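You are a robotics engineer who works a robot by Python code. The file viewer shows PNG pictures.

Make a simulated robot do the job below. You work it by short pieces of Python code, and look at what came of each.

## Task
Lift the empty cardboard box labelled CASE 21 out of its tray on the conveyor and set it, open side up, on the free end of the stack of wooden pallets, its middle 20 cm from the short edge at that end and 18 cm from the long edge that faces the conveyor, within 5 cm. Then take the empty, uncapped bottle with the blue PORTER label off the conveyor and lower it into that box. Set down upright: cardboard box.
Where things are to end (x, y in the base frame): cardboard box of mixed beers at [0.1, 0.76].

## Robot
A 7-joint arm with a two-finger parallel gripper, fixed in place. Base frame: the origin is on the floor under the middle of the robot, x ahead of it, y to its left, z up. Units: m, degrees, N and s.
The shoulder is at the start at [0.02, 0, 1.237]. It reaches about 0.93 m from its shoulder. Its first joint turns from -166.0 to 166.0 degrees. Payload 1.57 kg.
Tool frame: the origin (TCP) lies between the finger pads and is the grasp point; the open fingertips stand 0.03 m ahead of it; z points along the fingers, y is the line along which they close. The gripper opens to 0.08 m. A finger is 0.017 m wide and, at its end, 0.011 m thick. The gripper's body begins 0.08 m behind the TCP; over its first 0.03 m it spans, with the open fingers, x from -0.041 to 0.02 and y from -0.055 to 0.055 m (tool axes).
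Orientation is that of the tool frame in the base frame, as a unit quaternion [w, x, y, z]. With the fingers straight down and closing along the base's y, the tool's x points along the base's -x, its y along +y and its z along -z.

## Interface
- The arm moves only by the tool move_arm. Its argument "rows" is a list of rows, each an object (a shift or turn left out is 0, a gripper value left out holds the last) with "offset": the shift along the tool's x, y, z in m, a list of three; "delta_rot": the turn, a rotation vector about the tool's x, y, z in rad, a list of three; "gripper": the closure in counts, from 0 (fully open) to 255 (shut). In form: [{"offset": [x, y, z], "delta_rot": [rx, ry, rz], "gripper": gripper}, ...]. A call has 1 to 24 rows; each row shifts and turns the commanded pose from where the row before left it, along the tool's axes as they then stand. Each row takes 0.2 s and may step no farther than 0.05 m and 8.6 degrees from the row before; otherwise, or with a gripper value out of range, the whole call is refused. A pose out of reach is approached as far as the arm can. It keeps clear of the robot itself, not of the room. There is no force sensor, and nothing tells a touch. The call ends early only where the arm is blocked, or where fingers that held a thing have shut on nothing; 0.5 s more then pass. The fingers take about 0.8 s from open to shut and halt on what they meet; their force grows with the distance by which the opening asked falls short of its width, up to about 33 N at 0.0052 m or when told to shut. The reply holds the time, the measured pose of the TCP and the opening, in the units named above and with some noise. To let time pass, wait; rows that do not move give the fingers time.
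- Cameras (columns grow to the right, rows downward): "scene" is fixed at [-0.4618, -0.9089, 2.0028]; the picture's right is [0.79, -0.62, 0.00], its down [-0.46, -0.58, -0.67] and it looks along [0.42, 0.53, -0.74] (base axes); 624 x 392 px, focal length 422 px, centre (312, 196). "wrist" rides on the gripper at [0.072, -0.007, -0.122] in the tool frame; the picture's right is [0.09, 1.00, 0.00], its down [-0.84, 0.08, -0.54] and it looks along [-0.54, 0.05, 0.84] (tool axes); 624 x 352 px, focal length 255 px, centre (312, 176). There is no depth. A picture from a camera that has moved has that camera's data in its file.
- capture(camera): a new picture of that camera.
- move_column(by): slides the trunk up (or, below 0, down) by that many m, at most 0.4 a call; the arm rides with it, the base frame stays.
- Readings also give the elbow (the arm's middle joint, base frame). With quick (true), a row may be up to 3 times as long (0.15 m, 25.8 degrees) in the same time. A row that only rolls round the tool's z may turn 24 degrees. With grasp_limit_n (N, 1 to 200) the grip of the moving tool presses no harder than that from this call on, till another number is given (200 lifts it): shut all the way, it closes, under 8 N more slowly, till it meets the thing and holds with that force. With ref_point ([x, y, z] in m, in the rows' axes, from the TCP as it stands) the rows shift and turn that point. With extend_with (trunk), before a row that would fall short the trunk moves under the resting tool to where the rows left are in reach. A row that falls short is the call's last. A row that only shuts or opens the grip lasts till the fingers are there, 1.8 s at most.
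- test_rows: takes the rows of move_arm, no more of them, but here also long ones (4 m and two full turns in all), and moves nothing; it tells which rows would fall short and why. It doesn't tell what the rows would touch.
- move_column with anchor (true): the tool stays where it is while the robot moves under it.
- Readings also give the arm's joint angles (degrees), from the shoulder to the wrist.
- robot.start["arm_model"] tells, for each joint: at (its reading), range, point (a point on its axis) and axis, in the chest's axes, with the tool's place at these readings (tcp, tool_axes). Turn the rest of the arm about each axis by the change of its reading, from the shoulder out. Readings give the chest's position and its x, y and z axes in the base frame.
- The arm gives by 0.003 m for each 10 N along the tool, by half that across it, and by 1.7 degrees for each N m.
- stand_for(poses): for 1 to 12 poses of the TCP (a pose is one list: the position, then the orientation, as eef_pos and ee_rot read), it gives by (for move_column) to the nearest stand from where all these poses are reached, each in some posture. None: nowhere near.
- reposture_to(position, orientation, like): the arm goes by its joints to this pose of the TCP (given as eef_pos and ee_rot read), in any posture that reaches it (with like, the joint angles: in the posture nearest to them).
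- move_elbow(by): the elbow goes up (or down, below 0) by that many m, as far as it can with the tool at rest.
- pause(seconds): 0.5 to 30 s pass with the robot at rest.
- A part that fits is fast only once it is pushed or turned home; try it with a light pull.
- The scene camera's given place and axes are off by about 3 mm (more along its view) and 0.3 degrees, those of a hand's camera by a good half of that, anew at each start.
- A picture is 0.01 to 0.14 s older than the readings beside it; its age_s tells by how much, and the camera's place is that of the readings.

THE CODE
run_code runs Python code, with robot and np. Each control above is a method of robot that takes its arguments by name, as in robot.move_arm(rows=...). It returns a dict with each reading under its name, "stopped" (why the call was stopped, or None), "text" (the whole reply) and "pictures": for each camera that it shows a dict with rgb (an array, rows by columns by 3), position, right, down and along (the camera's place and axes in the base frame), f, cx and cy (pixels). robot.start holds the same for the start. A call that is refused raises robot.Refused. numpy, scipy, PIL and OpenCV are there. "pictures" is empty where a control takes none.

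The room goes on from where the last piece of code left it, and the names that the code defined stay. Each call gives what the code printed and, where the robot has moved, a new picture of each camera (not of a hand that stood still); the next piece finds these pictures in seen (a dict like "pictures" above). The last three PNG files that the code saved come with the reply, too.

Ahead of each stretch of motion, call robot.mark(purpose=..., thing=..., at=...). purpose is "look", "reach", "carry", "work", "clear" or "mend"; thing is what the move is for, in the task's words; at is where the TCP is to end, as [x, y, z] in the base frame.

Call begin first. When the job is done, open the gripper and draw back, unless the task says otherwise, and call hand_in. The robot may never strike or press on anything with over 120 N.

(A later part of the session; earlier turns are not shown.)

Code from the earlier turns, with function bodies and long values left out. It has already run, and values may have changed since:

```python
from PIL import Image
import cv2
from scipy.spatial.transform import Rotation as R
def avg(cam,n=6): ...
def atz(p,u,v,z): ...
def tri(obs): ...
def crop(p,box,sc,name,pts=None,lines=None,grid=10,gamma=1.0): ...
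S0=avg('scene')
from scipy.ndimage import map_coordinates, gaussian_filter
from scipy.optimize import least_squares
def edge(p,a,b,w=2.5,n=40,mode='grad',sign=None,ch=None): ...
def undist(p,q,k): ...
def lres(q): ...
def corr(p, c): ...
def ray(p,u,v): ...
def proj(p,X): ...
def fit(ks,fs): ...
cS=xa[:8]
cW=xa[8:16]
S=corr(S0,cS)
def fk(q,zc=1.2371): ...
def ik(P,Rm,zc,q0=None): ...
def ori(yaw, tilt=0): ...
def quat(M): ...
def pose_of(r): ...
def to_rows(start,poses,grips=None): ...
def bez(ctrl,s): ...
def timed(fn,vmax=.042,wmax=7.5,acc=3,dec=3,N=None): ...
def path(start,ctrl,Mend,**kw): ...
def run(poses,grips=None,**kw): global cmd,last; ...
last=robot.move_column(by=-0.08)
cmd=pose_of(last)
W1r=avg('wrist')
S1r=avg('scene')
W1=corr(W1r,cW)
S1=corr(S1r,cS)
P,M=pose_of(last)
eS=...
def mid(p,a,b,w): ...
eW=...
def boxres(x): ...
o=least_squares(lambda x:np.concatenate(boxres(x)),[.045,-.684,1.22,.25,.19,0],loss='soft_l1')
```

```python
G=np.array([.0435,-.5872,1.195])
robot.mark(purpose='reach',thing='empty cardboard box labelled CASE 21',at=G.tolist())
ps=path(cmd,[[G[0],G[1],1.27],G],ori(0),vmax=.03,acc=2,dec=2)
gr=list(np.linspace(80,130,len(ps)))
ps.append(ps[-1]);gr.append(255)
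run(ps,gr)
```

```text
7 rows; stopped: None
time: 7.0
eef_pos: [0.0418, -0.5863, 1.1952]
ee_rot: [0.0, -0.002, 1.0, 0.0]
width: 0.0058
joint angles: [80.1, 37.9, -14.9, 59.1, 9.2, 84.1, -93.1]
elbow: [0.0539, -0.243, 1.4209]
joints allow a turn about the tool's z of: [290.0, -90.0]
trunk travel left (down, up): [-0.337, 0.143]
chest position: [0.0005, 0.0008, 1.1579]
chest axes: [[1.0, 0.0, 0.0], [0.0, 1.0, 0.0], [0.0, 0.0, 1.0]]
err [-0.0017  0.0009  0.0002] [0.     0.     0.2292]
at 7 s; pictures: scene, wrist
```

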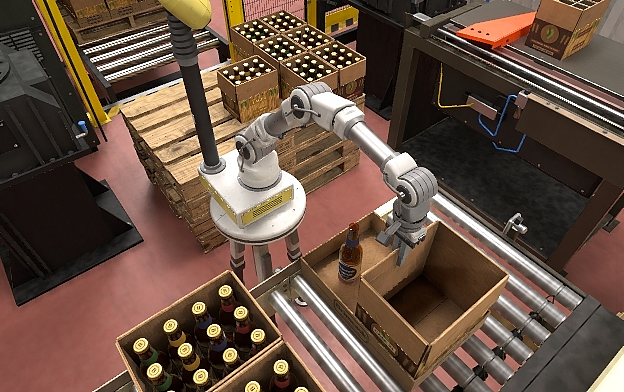

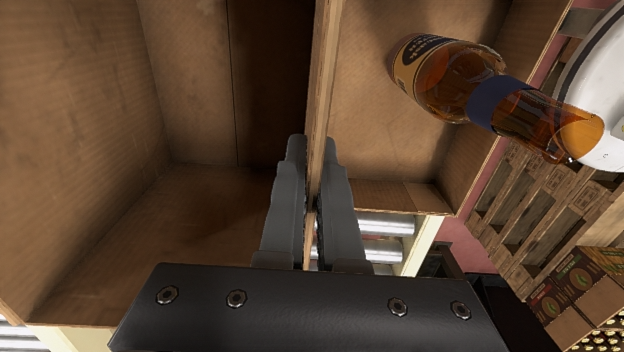

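```python
W2=corr(avg('wrist'),cW);S2=corr(avg('scene'),cS);T2=pose_of(last)
robot.mark(purpose='carry',thing='empty cardboard box labelled CASE 21',at=[.1,.662,.788])
ps=path(cmd,[G+[0,0,.115]],ori(0),vmax=.03,acc=3,dec=1)
print(robot.test_rows(rows=to_rows(cmd,ps))['text'])
run(ps)
W3=corr(avg('wrist'),cW);S3=corr(avg('scene'),cS);T3=pose_of(last)
crop(S3,(290,100,560,392),4,'s1.png',gamma=.8,grid=20)
Image.fromarray(np.vstack([W2['rgb'],W3['rgb']])).resize((1248,1408),Image.BICUBIC).save('w1.png')
```

```text
every row is in reach
6 rows; stopped: None
time: 9.4
eef_pos: [0.0428, -0.5873, 1.3098]
ee_rot: [0.002, -0.001, 1.0, 0.001]
width: 0.0058
joint angles: [84.3, 45.4, -14.0, 25.2, 10.7, 110.2, -90.7]
elbow: [0.0392, -0.2814, 1.3866]
joints allow a turn about the tool's z of: [270.0, -80.0]
trunk travel left (down, up): [-0.337, 0.143]
chest position: [0.0005, 0.0005, 1.1579]
chest axes: [[1.0, 0.0, 0.0], [0.0, 1.0, 0.0004], [0.0, -0.0004, 1.0]]
err [-0.0007 -0.0001 -0.0002] [ 0.1146 -0.2292  0.1146]
at 9 s; pictures: scene, wrist, s1.png, w1.png
```

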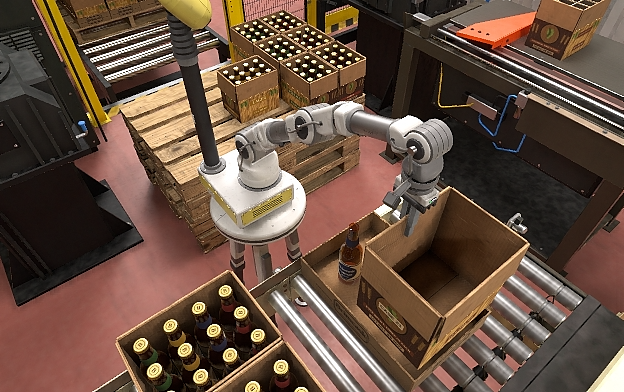

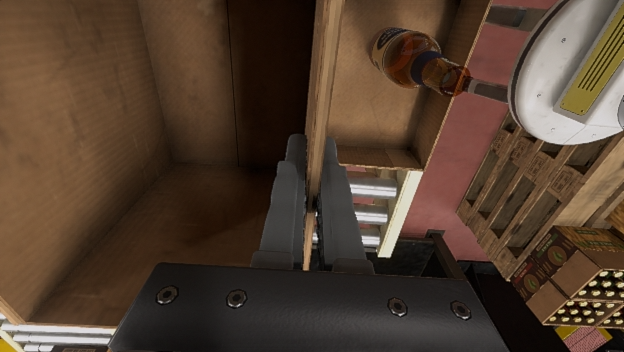

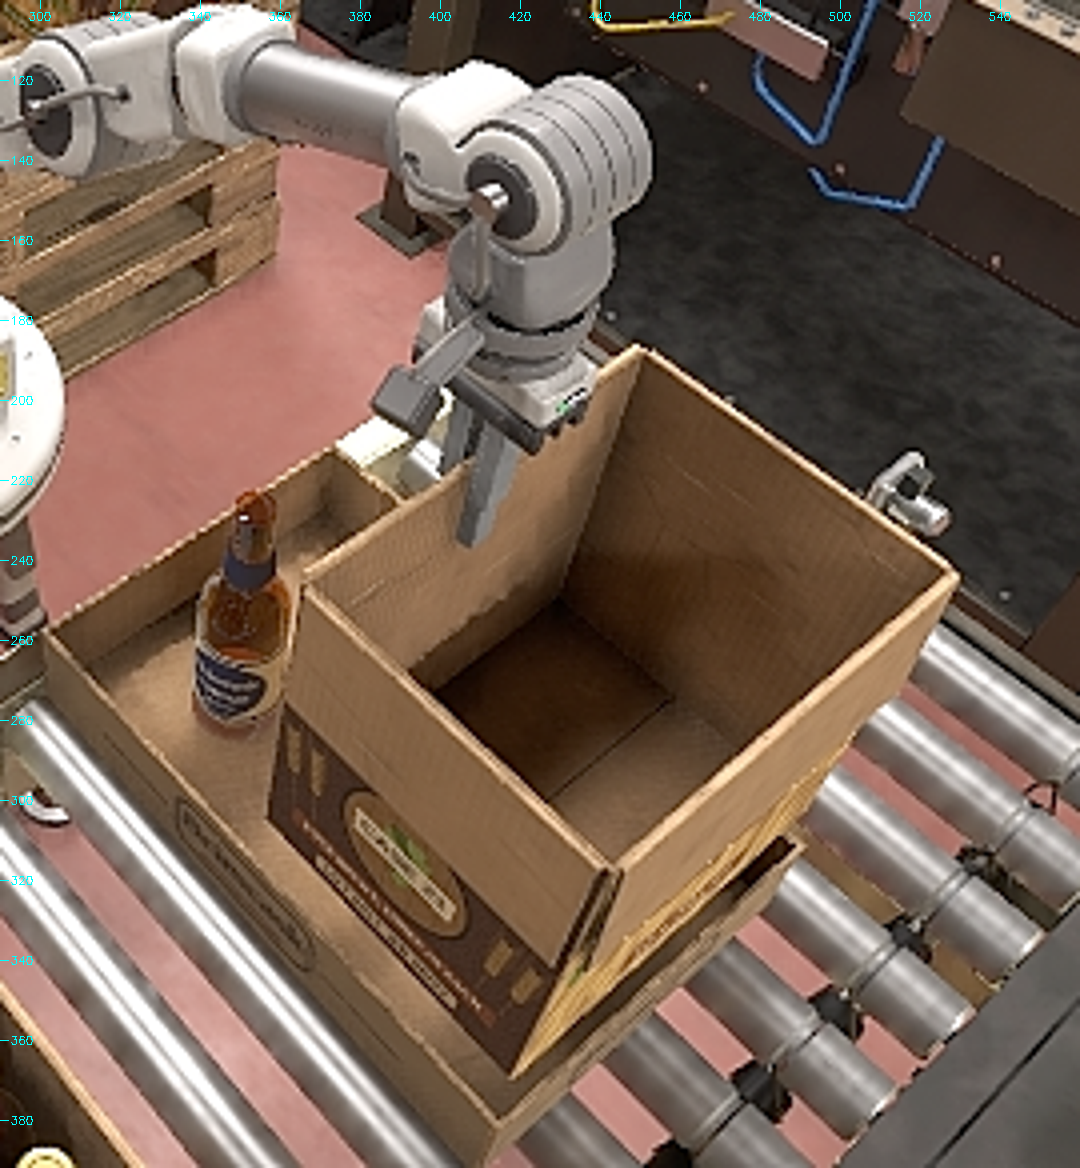

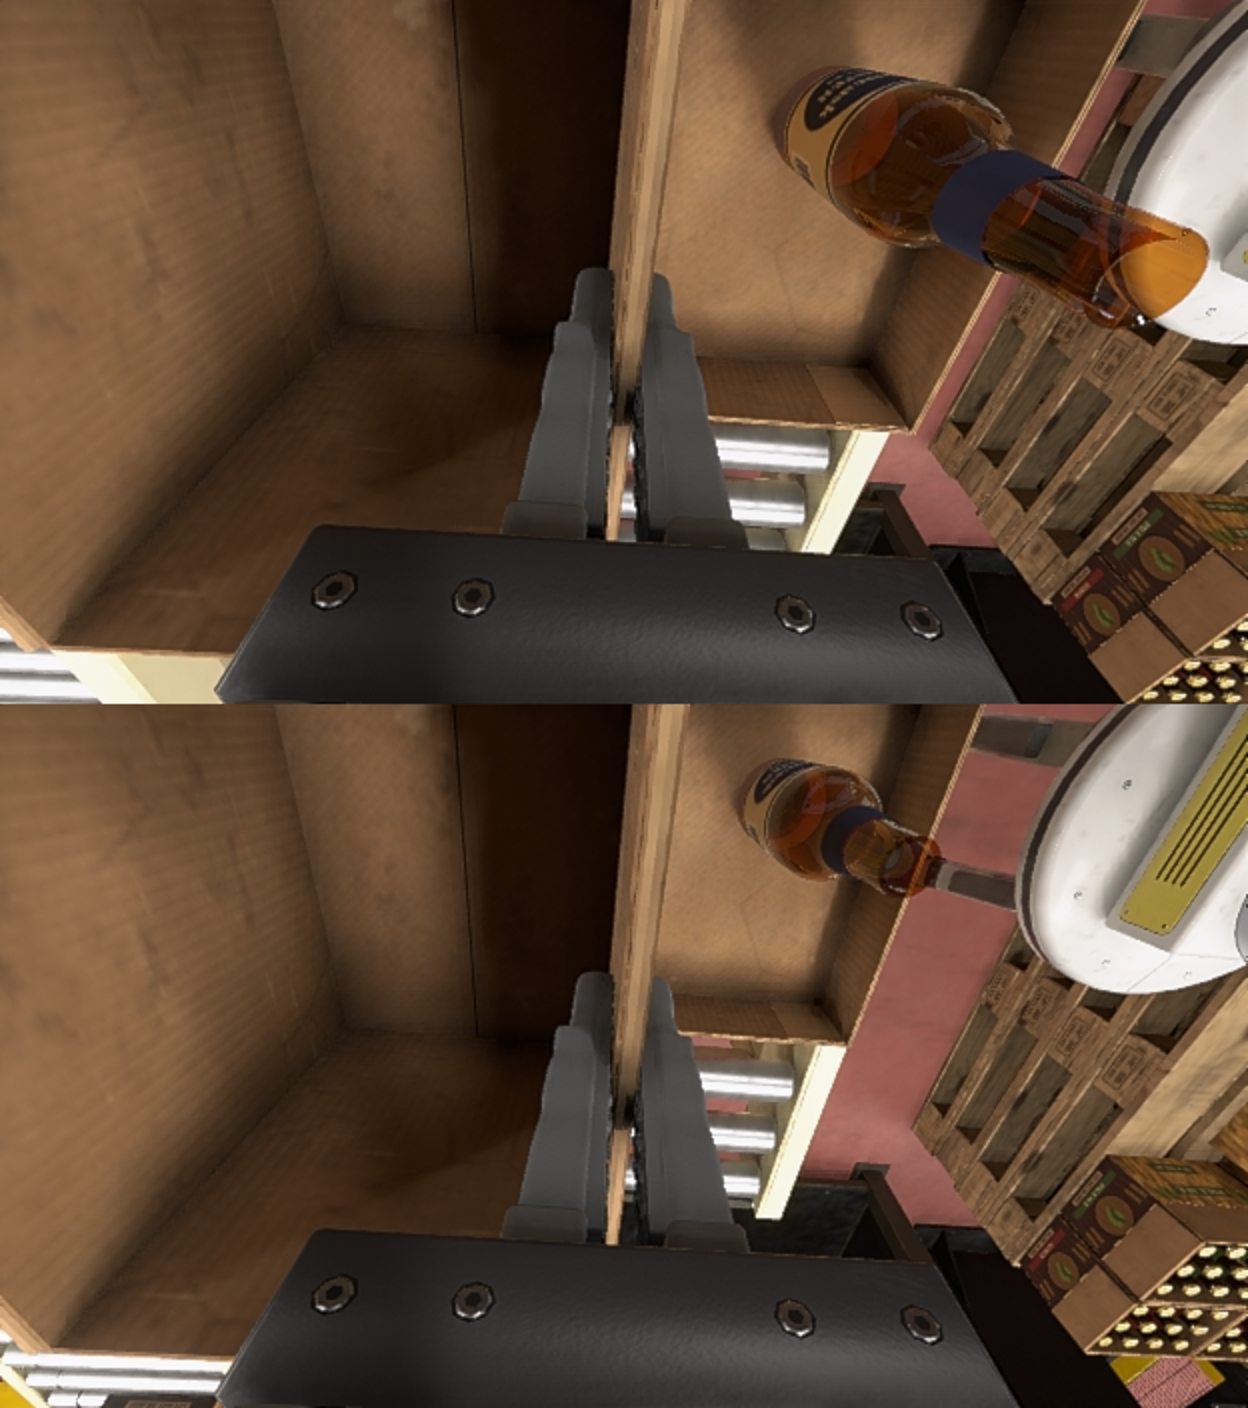

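```python
def atx(p,u,v,x,ax=0):
    o,d=ray(p,u,v); return o+d*(x-o[ax])/d[ax]
print([atx(S3,u,v,-.0875) for u,v in [(357,304.5),(418,369.5),(365,244),(443,318)]])
print('bottle mouth',tri([(S,354,226.7),(W1,460.5,54.5),(W2,582,138),(W3,456,81.5)]))
crop(S3,(370,290,415,340),20,'s1.png',gamma=.9)
def carry(s):
    a0=np.arctan2(-.5872,.0235);a1=np.arctan2(.662,.08);u=s
    a=a0+(a1-a0)*u;r=np.hypot(.5872,.0235)*(1-u)+np.hypot(.662,.08)*u-.13*np.sin(np.pi*u)**2
    t=np.clip((s-.42)/.58,0,1)
    return np.array([.02+r*np.cos(a),r*np.sin(a),1.31-.25*t*t]),ori(180*u)
def carry2(s):
    # swing, then round off into the descent
    k=.84;b=.07
    f=lambda x:np.where(x<-b,0,np.where(x>b,x,(x+b)**2/(4*b)))
    e=float(f(s-k));P,M=carry((s-e)/k)
    return P-[0,0,(1.06-.86)*e/(1-k)],M
ps=timed(carry2,vmax=.047,wmax=8,acc=2,dec=3);print(len(ps))
for P,M in ps:
    c=np.array([P+M@[sx*.131,y,.211] for sx in (1,-1) for y in (.003,-.197)])
    b=M.T@(np.array([.008,-.467,1.2])-P)
    print(P,'bottom',round(c[0,2],3),'x',c[:,0].min().round(2),c[:,0].max().round(2),'y',c[:,1].min().round(2),c[:,1].max().round(2),'bottle gap',b[1].round(3))
print(robot.test_rows(rows=to_rows(cmd,ps[1::2]+[([.1,.662,.785],ori(180))]))['text'])
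```

```text
[array([-0.0875, -0.5937,  1.1123]), array([-0.0875, -0.7835,  1.1122]), array([-0.0875, -0.5904,  1.3461]), array([-0.0875, -0.7837,  1.3438])]
bottle mouth (array([ 0.0067, -0.4683,  1.2095]), [array([ 0.2, -0.9]), array([ 1.3, -1.4]), array([-5.2, -0.6]), array([-0.4, -1. ])])
44
[ 0.0589 -0.587   1.31  ] bottom 1.099 x -0.07 0.2 y -0.79 -0.58 bottle gap 0.121
[ 0.0895 -0.5847  1.31  ] bottom 1.099 x -0.04 0.24 y -0.79 -0.57 bottle gap 0.124
[ 0.1349 -0.577   1.31  ] bottom 1.099 x 0.01 0.3 y -0.79 -0.55 bottle gap 0.129
[ 0.1791 -0.5641  1.31  ] bottom 1.099 x 0.05 0.35 y -0.79 -0.53 bottle gap 0.136
[ 0.2216 -0.5463  1.31  ] bottom 1.099 x 0.1 0.41 y -0.78 -0.5 bottle gap 0.144
[ 0.2619 -0.5239  1.31  ] bottom 1.099 x 0.14 0.46 y -0.76 -0.47 bottle gap 0.154
[ 0.2996 -0.4974  1.31  ] bottom 1.099 x 0.18 0.51 y -0.73 -0.43 bottle gap 0.166
[ 0.3343 -0.4671  1.31  ] bottom 1.099 x 0.22 0.55 y -0.7 -0.39 bottle gap 0.18
[ 0.3659 -0.4336  1.31  ] bottom 1.099 x 0.26 0.59 y -0.67 -0.35 bottle gap 0.195
[ 0.3942 -0.3972  1.31  ] bottom 1.099 x 0.3 0.62 y -0.63 -0.31 bottle gap 0.214
[ 0.4192 -0.3585  1.31  ] bottom 1.099 x 0.33 0.65 y -0.59 -0.26 bottle gap 0.234
[ 0.4409 -0.3178  1.31  ] bottom 1.099 x 0.36 0.68 y -0.54 -0.21 bottle gap 0.258
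[ 0.4594 -0.2756  1.31  ] bottom 1.099 x 0.39 0.7 y -0.49 -0.16 bottle gap 0.286
[ 0.475  -0.2323  1.31  ] bottom 1.099 x 0.41 0.71 y -0.44 -0.11 bottle gap 0.316
[ 0.488 -0.188  1.31 ] bottom 1.099 x 0.44 0.72 y -0.38 -0.06 bottle gap 0.351
[ 0.4985 -0.1431  1.31  ] bottom 1.099 x 0.46 0.72 y -0.32 -0.02 bottle gap 0.389
[ 0.5069 -0.0978  1.3095] bottom 1.098 x 0.48 0.72 y -0.26 0.03 bottle gap 0.431
[ 0.5134 -0.0522  1.3075] bottom 1.096 x 0.5 0.72 y -0.2 0.08 bottle gap 0.476
[ 0.518  -0.0065  1.3041] bottom 1.093 x 0.51 0.72 y -0.14 0.13 bottle gap 0.523
[0.5209 0.0393 1.2994] bottom 1.088 x 0.5 0.73 y -0.09 0.19 bottle gap 0.572
[0.5218 0.085  1.2933] bottom 1.082 x 0.49 0.74 y -0.04 0.26 bottle gap 0.621
[0.5205 0.1305 1.2862] bottom 1.075 x 0.48 0.75 y 0.0 0.32 bottle gap 0.671
[0.5169 0.1757 1.278 ] bottom 1.067 x 0.46 0.75 y 0.05 0.37 bottle gap 0.719
[0.5108 0.2205 1.2689] bottom 1.058 x 0.45 0.75 y 0.1 0.43 bottle gap 0.766
[0.5018 0.2646 1.259 ] bottom 1.048 x 0.43 0.74 y 0.15 0.48 bottle gap 0.811
[0.4899 0.3078 1.2484] bottom 1.037 x 0.41 0.73 y 0.2 0.53 bottle gap 0.854
[0.4749 0.3499 1.237 ] bottom 1.026 x 0.39 0.71 y 0.25 0.58 bottle gap 0.894
[0.4569 0.3905 1.225 ] bottom 1.014 x 0.36 0.69 y 0.3 0.62 bottle gap 0.931
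[0.4357 0.4295 1.2124] bottom 1.001 x 0.33 0.66 y 0.34 0.66 bottle gap 0.965
[0.4115 0.4664 1.1992] bottom 0.988 x 0.3 0.63 y 0.39 0.7 bottle gap 0.996
[0.3843 0.501  1.1854] bottom 0.974 x 0.27 0.6 y 0.43 0.74 bottle gap 1.024
[0.3544 0.5329 1.1711] bottom 0.96 x 0.24 0.56 y 0.47 0.77 bottle gap 1.049
[0.3218 0.562  1.1561] bottom 0.945 x 0.2 0.52 y 0.51 0.79 bottle gap 1.071
[0.287  0.5878 1.1407] bottom 0.93 x 0.16 0.47 y 0.54 0.82 bottle gap 1.089
[0.2501 0.6103 1.1246] bottom 0.914 x 0.12 0.43 y 0.57 0.83 bottle gap 1.104
[0.2122 0.629  1.1062] bottom 0.895 x 0.08 0.38 y 0.6 0.85 bottle gap 1.115
[0.1748 0.6435 1.0836] bottom 0.873 x 0.04 0.33 y 0.62 0.85 bottle gap 1.123
[0.14   0.6537 1.0552] bottom 0.844 x 0.01 0.28 y 0.64 0.86 bottle gap 1.127
[0.1122 0.6599 1.0192] bottom 0.808 x -0.02 0.25 y 0.65 0.86 bottle gap 1.129
[0.1    0.662  0.9752] bottom 0.764 x -0.03 0.23 y 0.66 0.86 bottle gap 1.129
[0.1    0.662  0.9291] bottom 0.718 x -0.03 0.23 y 0.66 0.86 bottle gap 1.129
[0.1    0.662  0.8946] bottom 0.684 x -0.03 0.23 y 0.66 0.86 bottle gap 1.129
[0.1    0.662  0.8715] bottom 0.661 x -0.03 0.23 y 0.66 0.86 bottle gap 1.129
[0.1   0.662 0.86 ] bottom 0.649 x -0.03 0.23 y 0.66 0.86 bottle gap 1.129
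every row is in reach
at 9 s; pictures: scene, wrist, s1.png
```

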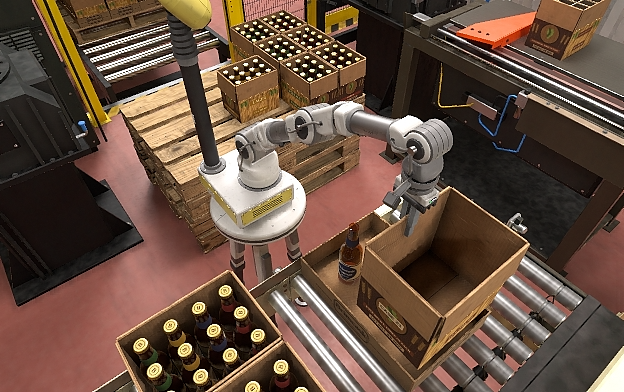

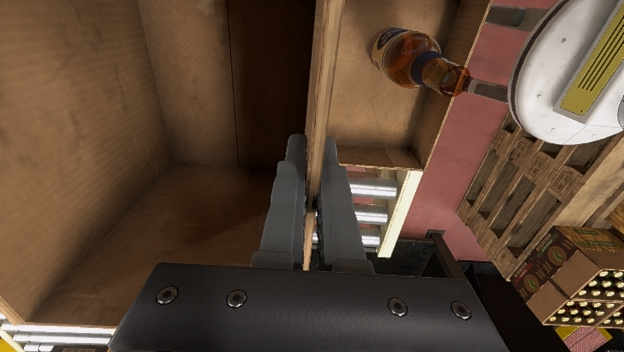

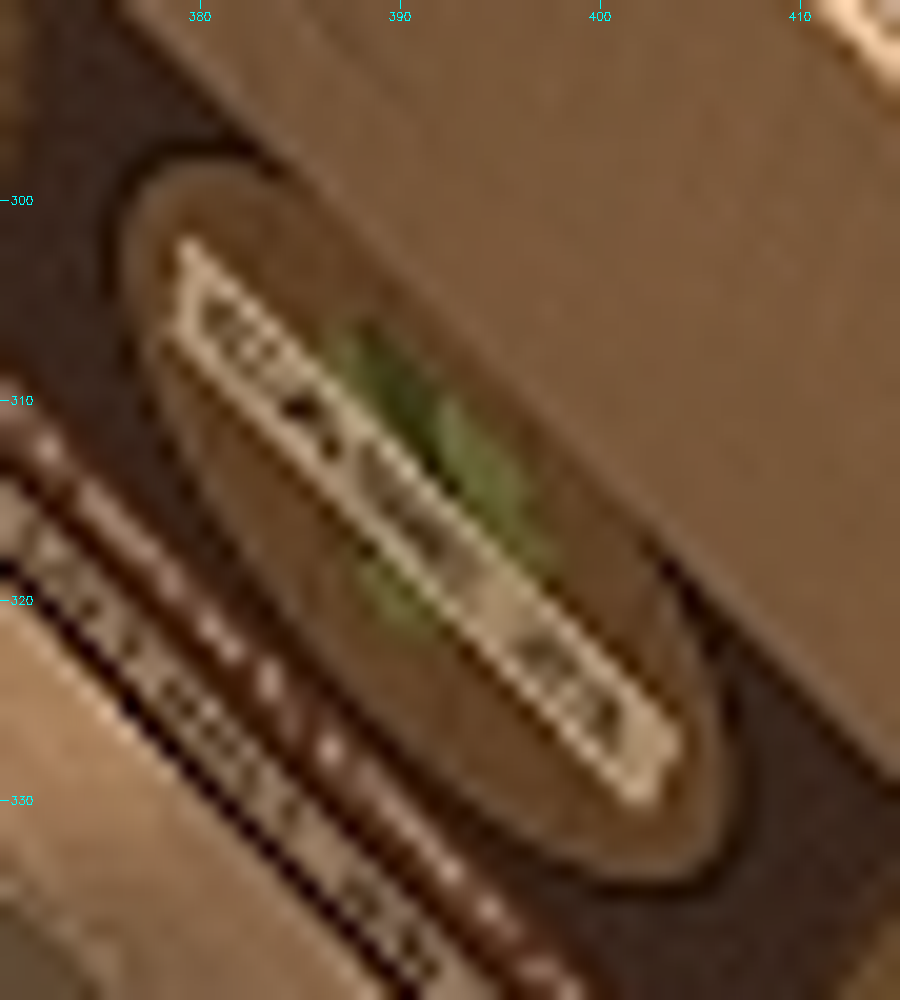

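```python
robot.mark(purpose='carry',thing='empty cardboard box labelled CASE 21',at=[.1,.662,.786])
sm=.47
pa=timed(lambda s:carry2(s*sm),vmax=.047,wmax=8,acc=2,dec=1)
pb=timed(lambda s:carry2(sm+s*(1-sm)),vmax=.048,wmax=8,acc=1,dec=2)
if len(pb)>24:
    sm=.50
    pa=timed(lambda s:carry2(s*sm),vmax=.048,wmax=8,acc=2,dec=1)
    pb=timed(lambda s:carry2(sm+s*(1-sm)),vmax=.048,wmax=8,acc=1,dec=2)
print(len(pa),len(pb));assert max(len(pa),len(pb))<=24
ra=run(pa)
if ra['stopped'] is None and ra['width']>.003 and np.linalg.norm(pose_of(ra)[0]-cmd[0])<.01:
    run(pb)
Image.fromarray(ra['pictures']['scene']['rgb']).resize((1248,784),Image.BICUBIC).save('mid.png') if ra['pictures'] else None
```

```text
21 23
21 rows; stopped: None
time: 14.2
eef_pos: [0.5224, 0.0701, 1.2954]
ee_rot: [0.002, 0.769, -0.639, 0.001]
width: 0.0058
joint angles: [2.8, 22.8, 16.8, 66.4, -6.6, 91.7, -88.1]
elbow: [0.1875, 0.0018, 1.4759]
joints allow a turn about the tool's z of: [270.0, -90.0]
trunk travel left (down, up): [-0.337, 0.143]
chest position: [0.0007, 0.0009, 1.1579]
chest axes: [[1.0, 0.0, -0.0003], [0.0, 1.0, -0.0001], [0.0003, 0.0001, 1.0]]
err [ 0.0007  0.0008 -0.0001] [-0.2496  0.058  -0.164 ]
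23 rows; stopped: None
time: 19.5
eef_pos: [0.1014, 0.6616, 0.8615]
ee_rot: [0.002, 1.0, 0.002, 0.006]
width: 0.0058
joint angles: [-73.0, 76.1, 27.5, 46.2, -30.8, 63.2, -84.9]
elbow: [0.1125, 0.3462, 1.2143]
joints allow a turn about the tool's z of: [280.0, -90.0]
trunk travel left (down, up): [-0.337, 0.143]
chest position: [0.0005, 0.001, 1.1579]
chest axes: [[1.0, 0.0, 0.0], [0.0, 1.0, -0.0002], [0.0, 0.0002, 1.0]]
err [ 0.0014 -0.0004  0.0015] [-0.2292 -0.6875  0.2292]
at 19 s; pictures: scene, wrist
```

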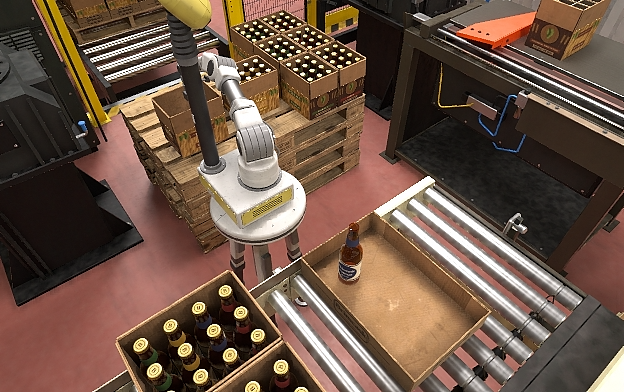

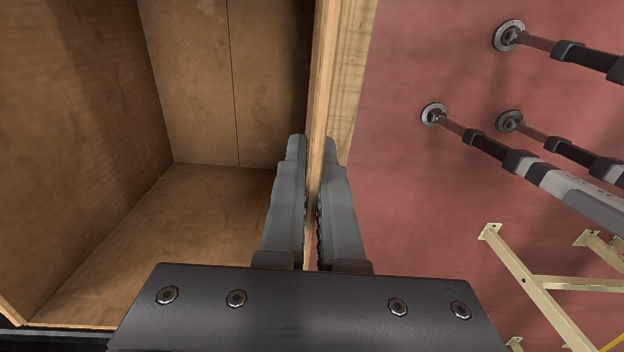

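```python
W4=corr(avg('wrist'),cW);S4=corr(avg('scene'),cS);T4=pose_of(last)
q=edge(W4,(378,3),(348,158),w=4,ch=[0,1,-.5])
for z in (.566,.576,.586):
    X=np.array([atz(W4,u,v,z) for u,v in q]);print(z,X[[0,10,20,30,39]].round(4).tolist(),atz(S4,180.5,185,z))
crop(W4,(300,100,400,220),8,'w1.png',gamma=.8)
P,M=T4
c=np.array([P+M@[sx*.129,y,z] for z in (-.028,.208) for sx,y in ((1,.003),(-1,.003),(-1,-.196),(1,-.196))])
crop(S4,(135,60,245,200),9,'s1.png',pts=proj(S4,c),gamma=.8)
print('seam',tri([(S,447.7,297.7),(W1,245,125),(W2,238,166.5)]))
```

```text
0.566 [[0.1948, 0.5781, 0.566], [0.1466, 0.578, 0.566], [0.0907, 0.5774, 0.566], [0.0251, 0.577, 0.566], [-0.0445, 0.5772, 0.566]] [-0.099   0.5848  0.566 ]
0.576 [[0.1943, 0.5802, 0.576], [0.1472, 0.5801, 0.576], [0.0926, 0.5796, 0.576], [0.0286, 0.5792, 0.576], [-0.0393, 0.5794, 0.576]] [-0.1016  0.5744  0.576 ]
0.586 [[0.1937, 0.5824, 0.586], [0.1478, 0.5823, 0.586], [0.0946, 0.5818, 0.586], [0.0321, 0.5813, 0.586], [-0.0341, 0.5815, 0.586]] [-0.1041  0.564   0.586 ]
seam (array([ 0.173 , -0.6845,  0.987 ]), [array([ 0.5, -0.5]), array([0.4, 0. ]), array([-0.4, -1.3])])
at 19 s; pictures: w1.png, s1.png
```

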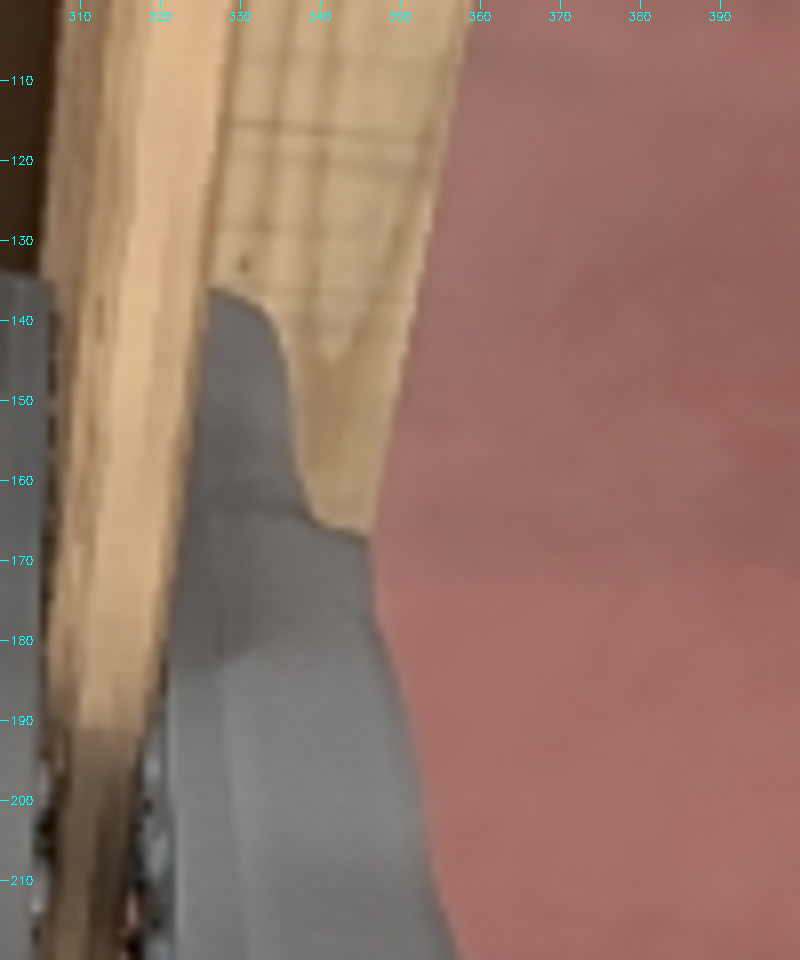

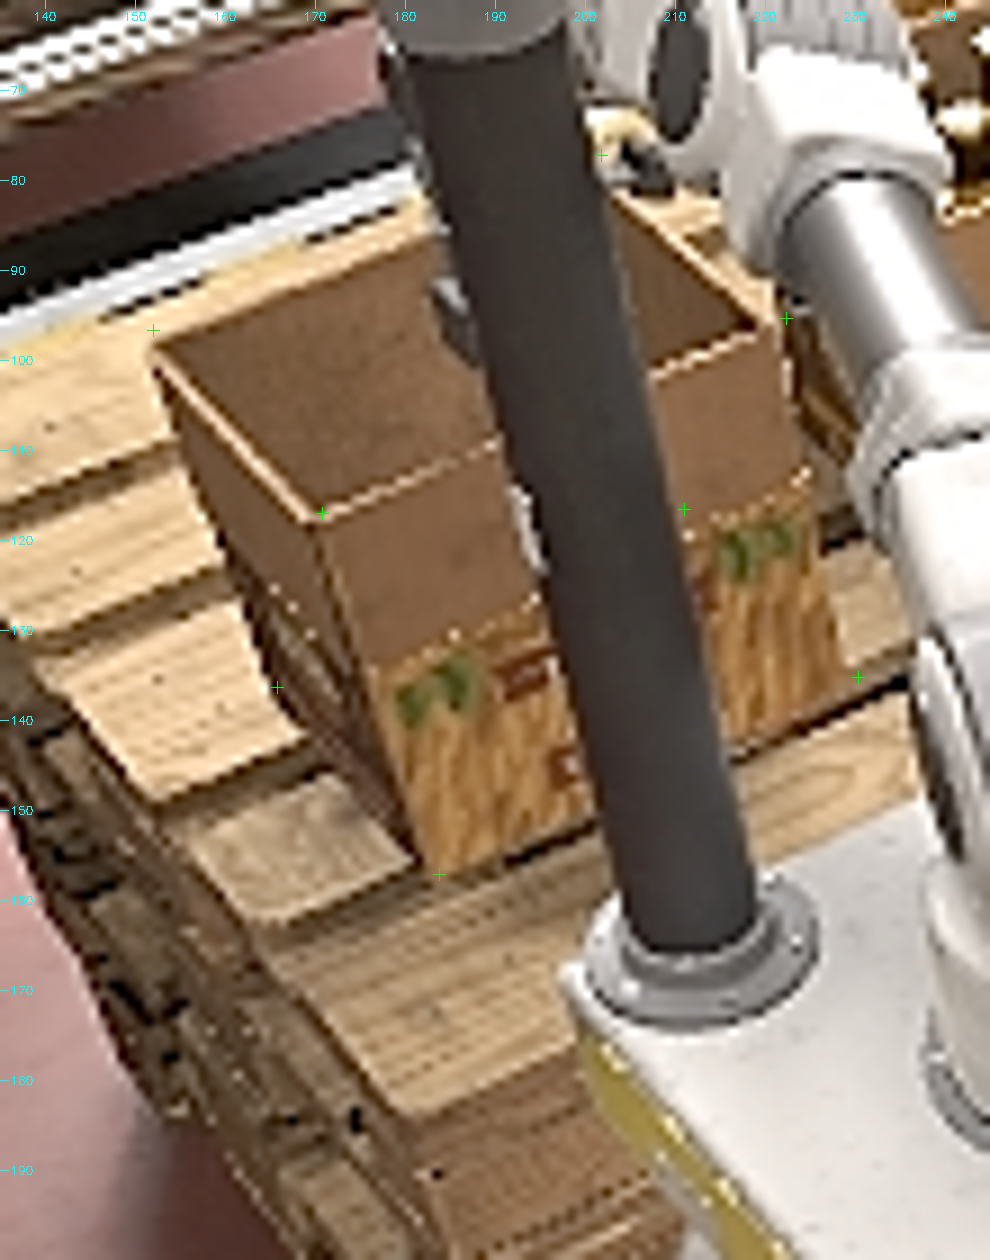

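```python
PL=np.array([.1,.662,.7845])
ps=path(cmd,[PL],ori(180),vmax=.025,acc=1,dec=4)
run(ps)
W5=corr(avg('wrist'),cW);S5=corr(avg('scene'),cS);T5=pose_of(last)
def shift(a,b,box):
    x0,y0,x1,y1=box;f=lambda p:np.log(p['rgb'][y0:y1,x0:x1].mean(2).astype(np.float32)+5)
    A,B=f(a),f(b);A=A-gaussian_filter(A,3);B=B-gaussian_filter(B,3)
    Wm=np.eye(2,3,dtype=np.float32)
    try:
        c,Wm=cv2.findTransformECC(A,B,Wm,cv2.MOTION_TRANSLATION);return round(c,2),Wm[:,2].round(2)
    except Exception as e: return None
for nm,a,b in [('rest->air',W2,W3),('rest->air2',W2,W4),('rest->now',W2,W5),('air2->now',W4,W5)]:
    print(nm,shift(a,b,(215,120,262,185)),shift(a,b,(30,300,100,326)))
P,M=T5
c=np.array([P+M@[sx*.129,y,z] for z in (-.028,.211) for sx,y in ((1,.003),(-1,.003),(-1,-.196),(1,-.196))])
crop(S5,(135,60,245,200),9,'s1.png',pts=proj(S5,c),gamma=.8)
```

```text
6 rows; stopped: None
time: 21.2
eef_pos: [0.1003, 0.6629, 0.7876]
ee_rot: [0.0, 1.0, 0.002, -0.001]
width: 0.0058
joint angles: [-74.3, 85.3, 26.9, 39.3, -31.2, 59.9, -86.6]
elbow: [0.1048, 0.3505, 1.1559]
joints allow a turn about the tool's z of: [280.0, -90.0]
trunk travel left (down, up): [-0.337, 0.143]
chest position: [0.0005, 0.0007, 1.158]
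chest axes: [[1.0, 0.0, 0.0], [0.0, 1.0, 0.0001], [0.0, -0.0001, 1.0]]
err [0.0003 0.0009 0.0031] [0.     0.1146 0.2292]
rest->air (0.89, array([0.53, 0.23], dtype=float32)) (0.97, array([ 0.65, -0.32], dtype=float32))
rest->air2 None (0.87, array([1.19, 0.03], dtype=float32))
rest->now None (0.88, array([ 1.19, -0.03], dtype=float32))
air2->now (0.99, array([-0.14, -0.1 ], dtype=float32)) (0.98, array([-0.31, -0.16], dtype=float32))
at 21 s; pictures: scene, wrist, s1.png
```

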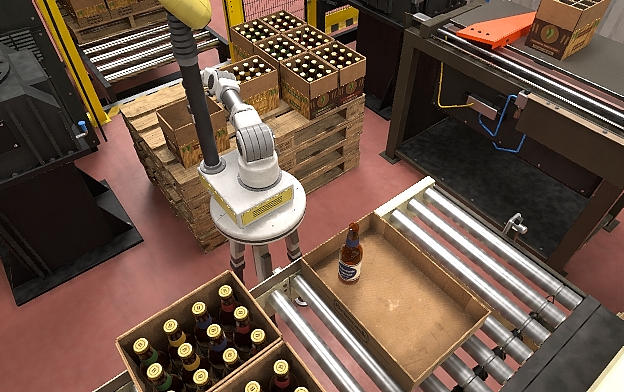

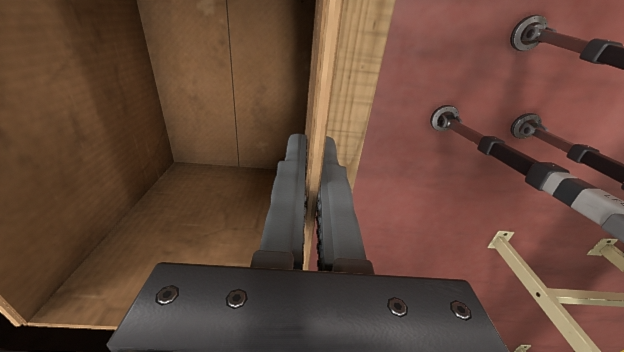

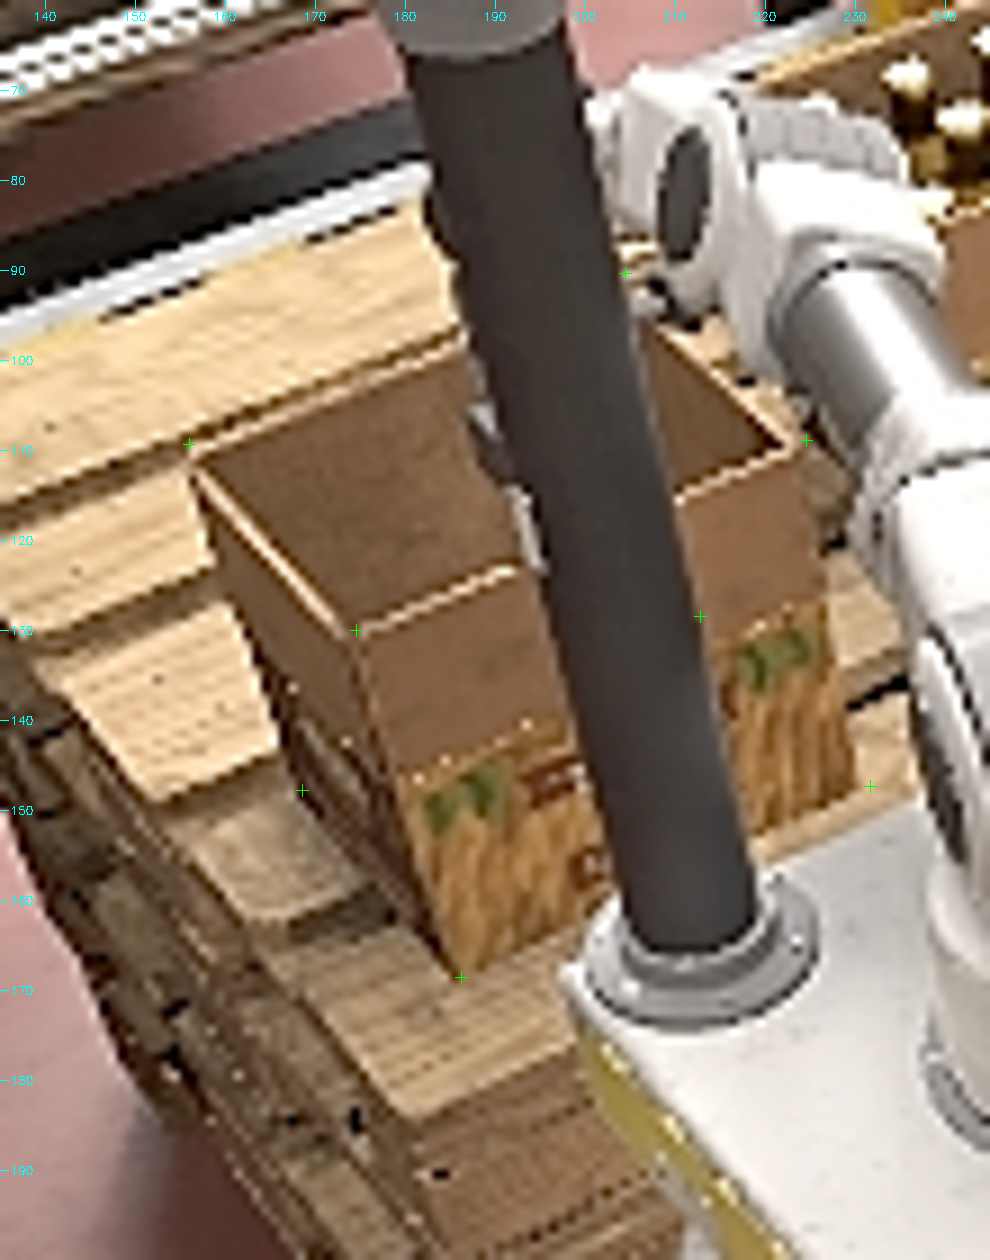

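```python
UP=np.array([.1,.662,.885])
robot.mark(purpose='clear',thing='empty cardboard box labelled CASE 21',at=UP.tolist())
ps=[cmd]+path(cmd,[UP],ori(180),vmax=.04,acc=2,dec=1)
run(ps,[100]+[None]*(len(ps)-1))
W6=corr(avg('wrist'),cW);S6=corr(avg('scene'),cS);T6=pose_of(last)
c=np.array([[.1+sx*.129,.76+sy*.098,z] for z in (.579,.815) for sx,sy in ((1,1),(-1,1),(-1,-1),(1,-1))]+[[-.028,.76,.579]])
crop(W6,(0,0,624,352),3,'w1.png',pts=proj(W6,c),gamma=.8,grid=50)
```

```text
6 rows; stopped: None
time: 24.0
eef_pos: [0.1005, 0.6626, 0.8849]
ee_rot: [0.001, 1.0, 0.001, -0.001]
width: 0.0483
joint angles: [-72.7, 74.0, 27.9, 46.4, -29.7, 64.9, -85.5]
elbow: [0.1102, 0.3438, 1.2258]
joints allow a turn about the tool's z of: [280.0, -90.0]
trunk travel left (down, up): [-0.337, 0.143]
chest position: [0.0005, 0.0009, 1.1579]
chest axes: [[1.0, 0.0, 0.0], [0.0, 1.0, -0.0001], [0.0, 0.0001, 1.0]]
err [ 0.0005  0.0006 -0.0001] [-0.1146  0.1146  0.1146]
at 24 s; pictures: scene, wrist, w1.png
```

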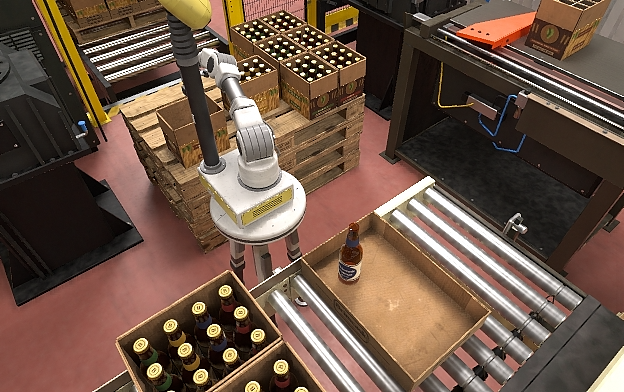

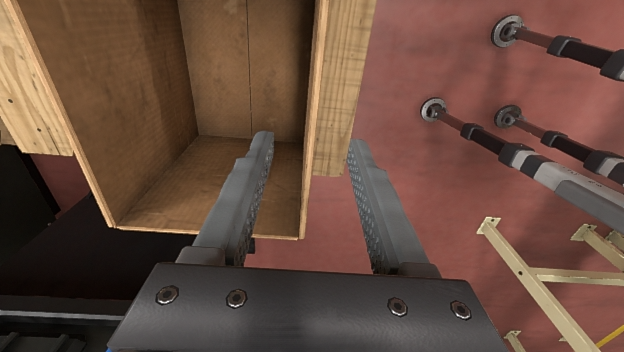

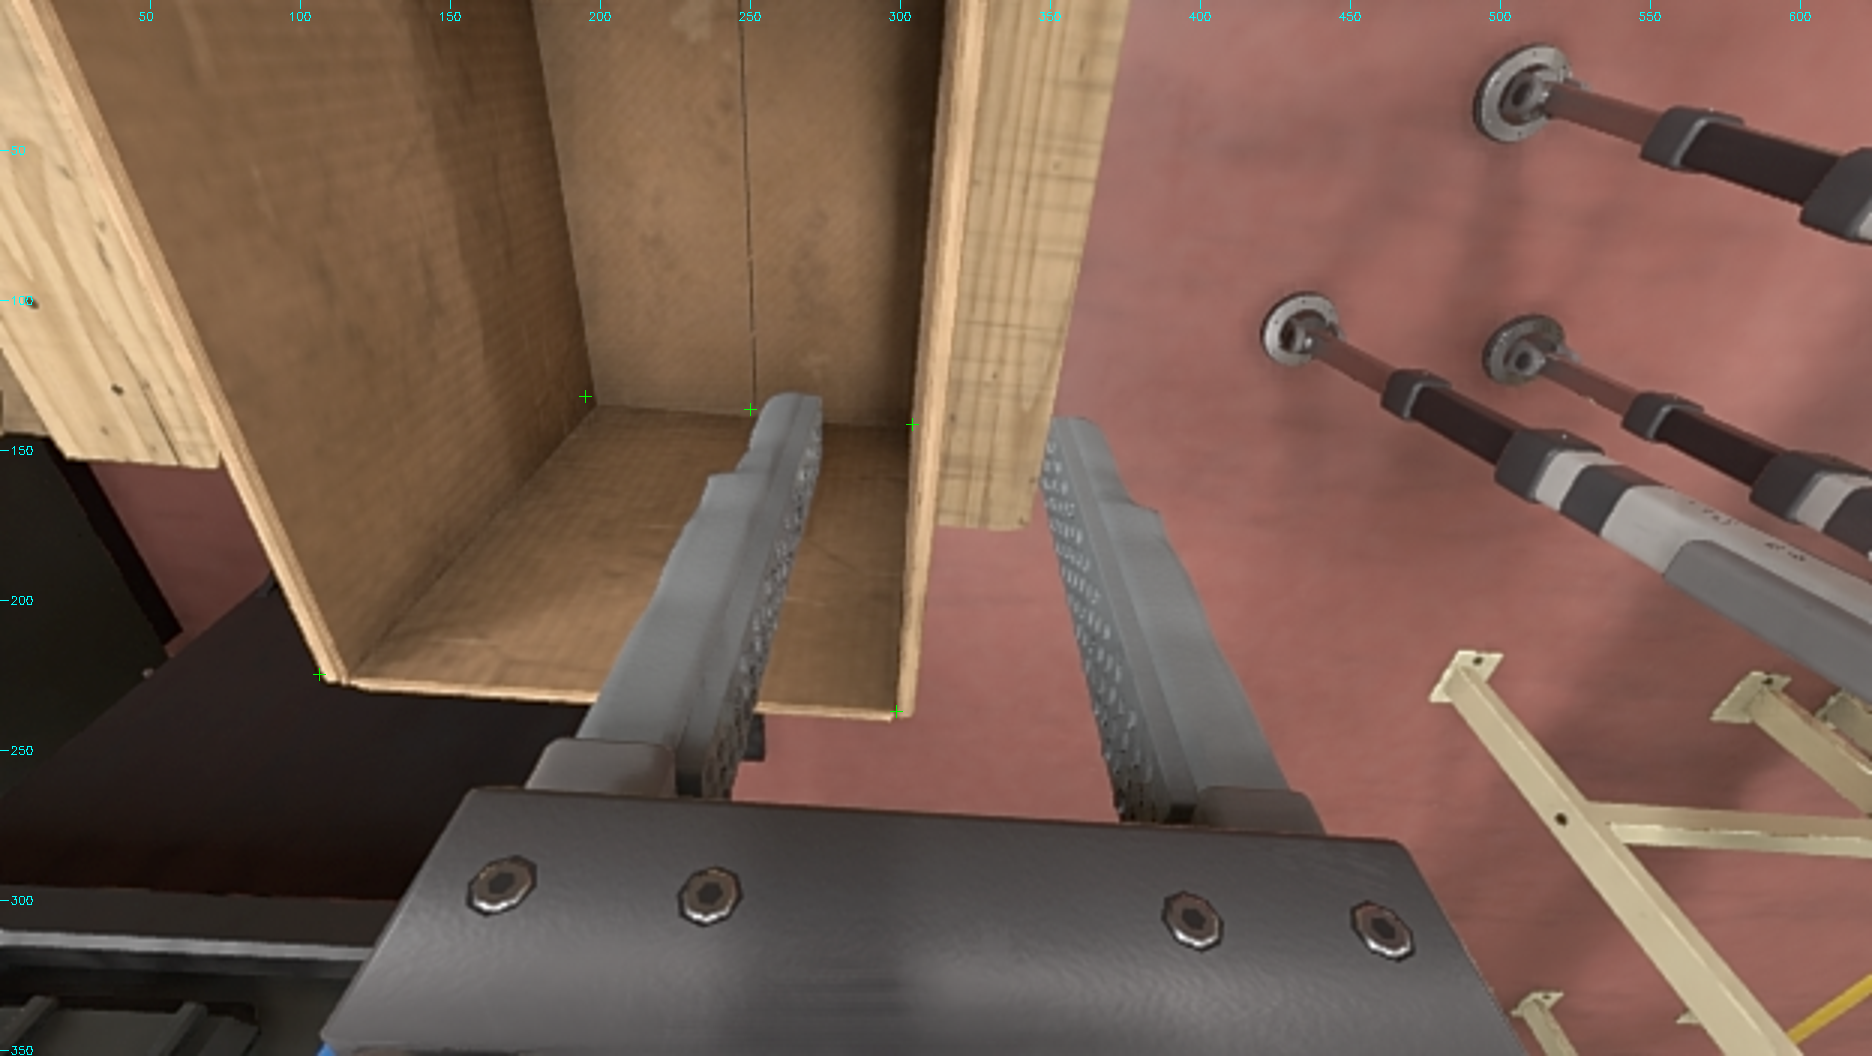

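```python
print('pallet corner',atz(W6,343.3,176.5,.576),'seam',atz(W6,252,138.3,.58))
B=np.array([.0075,-.467,1.188]);TILT=-25;YB=-90
MB=ori(YB,TILT);print(MB)
PRE=B-.10*MB[:,2]
def cyl(P): return np.array([np.arctan2(P[1],P[0]-.02),np.hypot(P[1],P[0]-.02),P[2]])
def uncyl(c): return np.array([.02+c[1]*np.cos(c[0]),c[1]*np.sin(c[0]),c[2]])
c0=cyl(cmd[0]);c1=cyl(PRE)
def back(s):
    c=bez([c0,[c0[0]-.15,.56,1.08],[0,.42,1.22],[c1[0]+.35,.42,1.35],c1],s)
    u=(c[0]-c0[0])/(c1[0]-c0[0]);w=.65*u+.35*(1-(1-s)**2)
    return uncyl(c),ori(180+(YB-180)*w,TILT*w)
ps=timed(back,vmax=.048,wmax=8.3,acc=1,dec=2);print(len(ps))
for P,M in ps[::3]: print(P,ik(P,M,1.158))
PB=np.array([.1,.745,.783]);YP=84
cl=cyl(B+[0,0,.12]);ce=cyl(PB+[0,0,.3])
fw=[(uncyl(cl+(ce-cl)*s),ori(YB+(YP-YB)*s,TILT)) for s in np.linspace(0,1,7)]
print(robot.test_rows(rows=to_rows(cmd,ps[2::3]+[ps[-1],(B,MB)]))['text'])
print(robot.test_rows(rows=to_rows(cmd,[([.2,.6,1.1],ori(130,-10)),fw[-1],(PB+[0,0,.15],ori(YP,TILT)),(PB-[0,0,.005],ori(YP,TILT))]))['text'])
for dz in (0,.1,.2,.3): print(ik(PB+[0,0,dz],ori(YP,TILT),1.158))
```

```text
pallet corner [-0.1002  0.5768  0.576 ] seam [-0.0312  0.7563  0.58  ]
[[-0.      1.      0.    ]
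 [ 0.9063  0.     -0.4226]
 [-0.4226  0.     -0.9063]]
36
[0.1075 0.6533 0.8988] (array([-82.2,  67.9,   0. ,  51.6,   0.4,  60.5, -93.9]), np.float64(0.0))
[0.1834 0.5953 0.9686] (array([-73.7,  53.3,   0. ,  68.9,   3.1,  57.3, -79.4]), np.float64(0.0))
[0.2797 0.5195 1.0253] (array([-61.7,  42.1,   0. ,  80.2,   5.4,  55.8, -68.3]), np.float64(0.0))
[0.3706 0.4224 1.0738] (array([-47.9,  32.7,  -0. ,  88.2,   7.1,  55.2, -58.9]), np.float64(0.0))
[0.4413 0.3072 1.1164] (array([-33.2,  24.6,  -0. ,  94.1,   8.2,  55.2, -50.5]), np.float64(0.0))
[0.4843 0.1779 1.155 ] (array([-17.8,  17.3,  -0. ,  98.3,   8.6,  55.7, -42.6]), np.float64(0.0))
[0.4945 0.0412 1.1905] (array([ -1.7,  11. ,   0. , 101.1,   8.4,  56.5, -34.9]), np.float64(0.0))
[ 0.4685 -0.0941  1.2231] (array([ 15. ,   5.4,   0. , 102.8,   7.6,  57.6, -27.4]), np.float64(0.0))
[ 0.4065 -0.2178  1.2525] (array([ 32.2,   0.8,  -0. , 103.6,   6.4,  58.6, -20.3]), np.float64(0.0))
[ 0.3114 -0.3196  1.2772] (array([ 49.8,  -2.9,  -0. , 103.8,   4.7,  59.4, -13.5]), np.float64(0.0))
[ 0.19   -0.3902  1.2941] (array([ 67.8,  -5.5,   0. , 104.2,   2.9,  59.2,  -7.6]), np.float64(0.0))
[ 0.0527 -0.4227  1.2919] (array([ 86.2,  -7. ,  -0. , 106.5,   1.3,  56.1,  -3.2]), np.float64(0.0))
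every row is in reach
every row is in reach
(array([-83.9,  83.7,  -0. ,  43.1,   0.2,  28.1,  -0.3]), np.float64(0.0))
(array([-83.9,  70.7,   0. ,  52.5,   0.1,  31.8,  -0.3]), np.float64(0.0))
(array([-83.9,  61.3,   0. ,  54. ,   0.1,  39.7,  -0.2]), np.float64(0.0))
(array([-83.9,  55.4,  -0. ,  48.3,   0.1,  51.3,  -0.2]), np.float64(0.0))
at 24 s; pictures: scene, wrist
```

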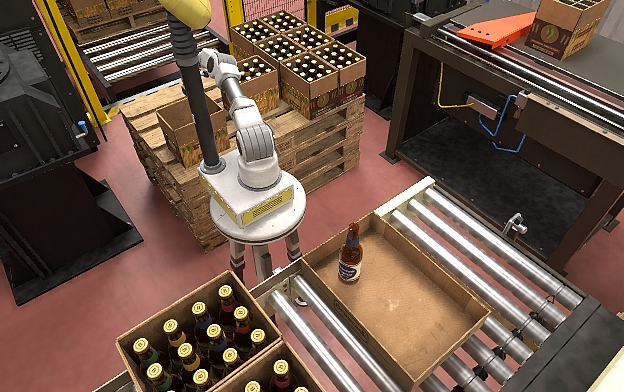

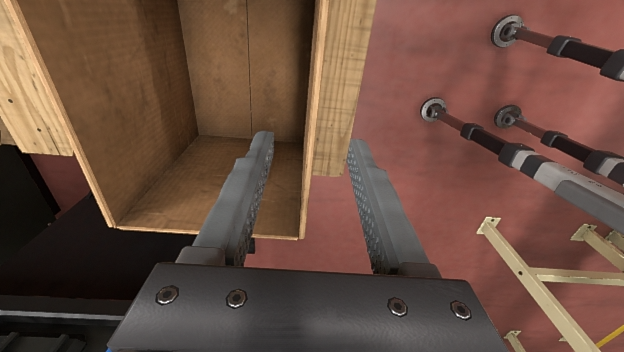

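```python
for u,v in [(183,35),(200,30),(211,15),(166,5)]:
    o,d=ray(S6,u,v);c=np.array([-.078,.15]);t=(c-o[:2])@d[:2]/(d[:2]@d[:2]);print((u,v),o+t*d)
PRE=B+[0,.015,.09]
c1=cyl(PRE)
def back(s):
    c=bez([c0,[c0[0]-.15,.57,1.08],[0,.44,1.2],[c1[0]+.35,.47,1.33],c1],s)
    u=(c[0]-c0[0])/(c1[0]-c0[0]);w=.65*u+.35*(1-(1-s)**2)
    return uncyl(c),ori(180+(YB-180)*w,TILT*w)
ps=timed(back,vmax=.048,wmax=8.3,acc=1,dec=2);print(len(ps))
for P,M in ps[-16::2]+[ps[-1]]:
    q=ik(P,M,1.158)[0];print(P,q,fk(q,1.158)[2][3])
crop(S6,(140,0,300,120),7,'s1.png')
```

```text
(183, 35) [-0.0748  0.1488  1.4748]
(200, 30) [-0.0322  0.131   1.4825]
(211, 15) [-0.0005  0.115   1.5195]
(166, 5) [-0.097   0.1565  1.5569]
37
[ 0.4975 -0.0904  1.2078] [ 13.7  10.3   0.   99.2   7.7  56.3 -27.8] [ 0.1152 -0.0232  1.5061]
[ 0.4643 -0.1776  1.2266] [ 24.5   7.6   0.   99.8   7.   56.8 -23.2] [ 0.0941 -0.0338  1.5104]
[ 0.4158 -0.2576  1.244 ] [ 35.5   5.1  -0.  100.    6.   57.2 -18.7] [ 0.0737 -0.0383  1.5136]
[ 0.3532 -0.3275  1.2598] [ 46.5   3.1   0.  100.1   5.   57.5 -14.5] [ 0.0569 -0.0389  1.5157]
[ 0.2783 -0.3846  1.2735] [ 57.7   1.4   0.  100.    3.9  57.7 -10.5] [ 0.0429 -0.0363  1.5171]
[ 0.1934 -0.4263  1.284 ] [ 69.   -0.1   0.  100.2   2.7  57.5  -7. ] [ 0.032  -0.0313  1.5181]
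[ 0.1015 -0.4502  1.2887] [ 80.4  -1.3  -0.  101.1   1.7  56.5  -4. ] [ 0.0243 -0.0256  1.5187]
[ 0.0228 -0.4536  1.2821] [ 90.1  -2.4  -0.  103.6   1.1  54.   -2.5] [ 0.02   -0.019   1.5192]
[ 0.0075 -0.452   1.278 ] [ 92.   -2.7  -0.  104.7   1.1  53.   -2.5] [ 0.0194 -0.0171  1.5193]
at 24 s; pictures: s1.png
```

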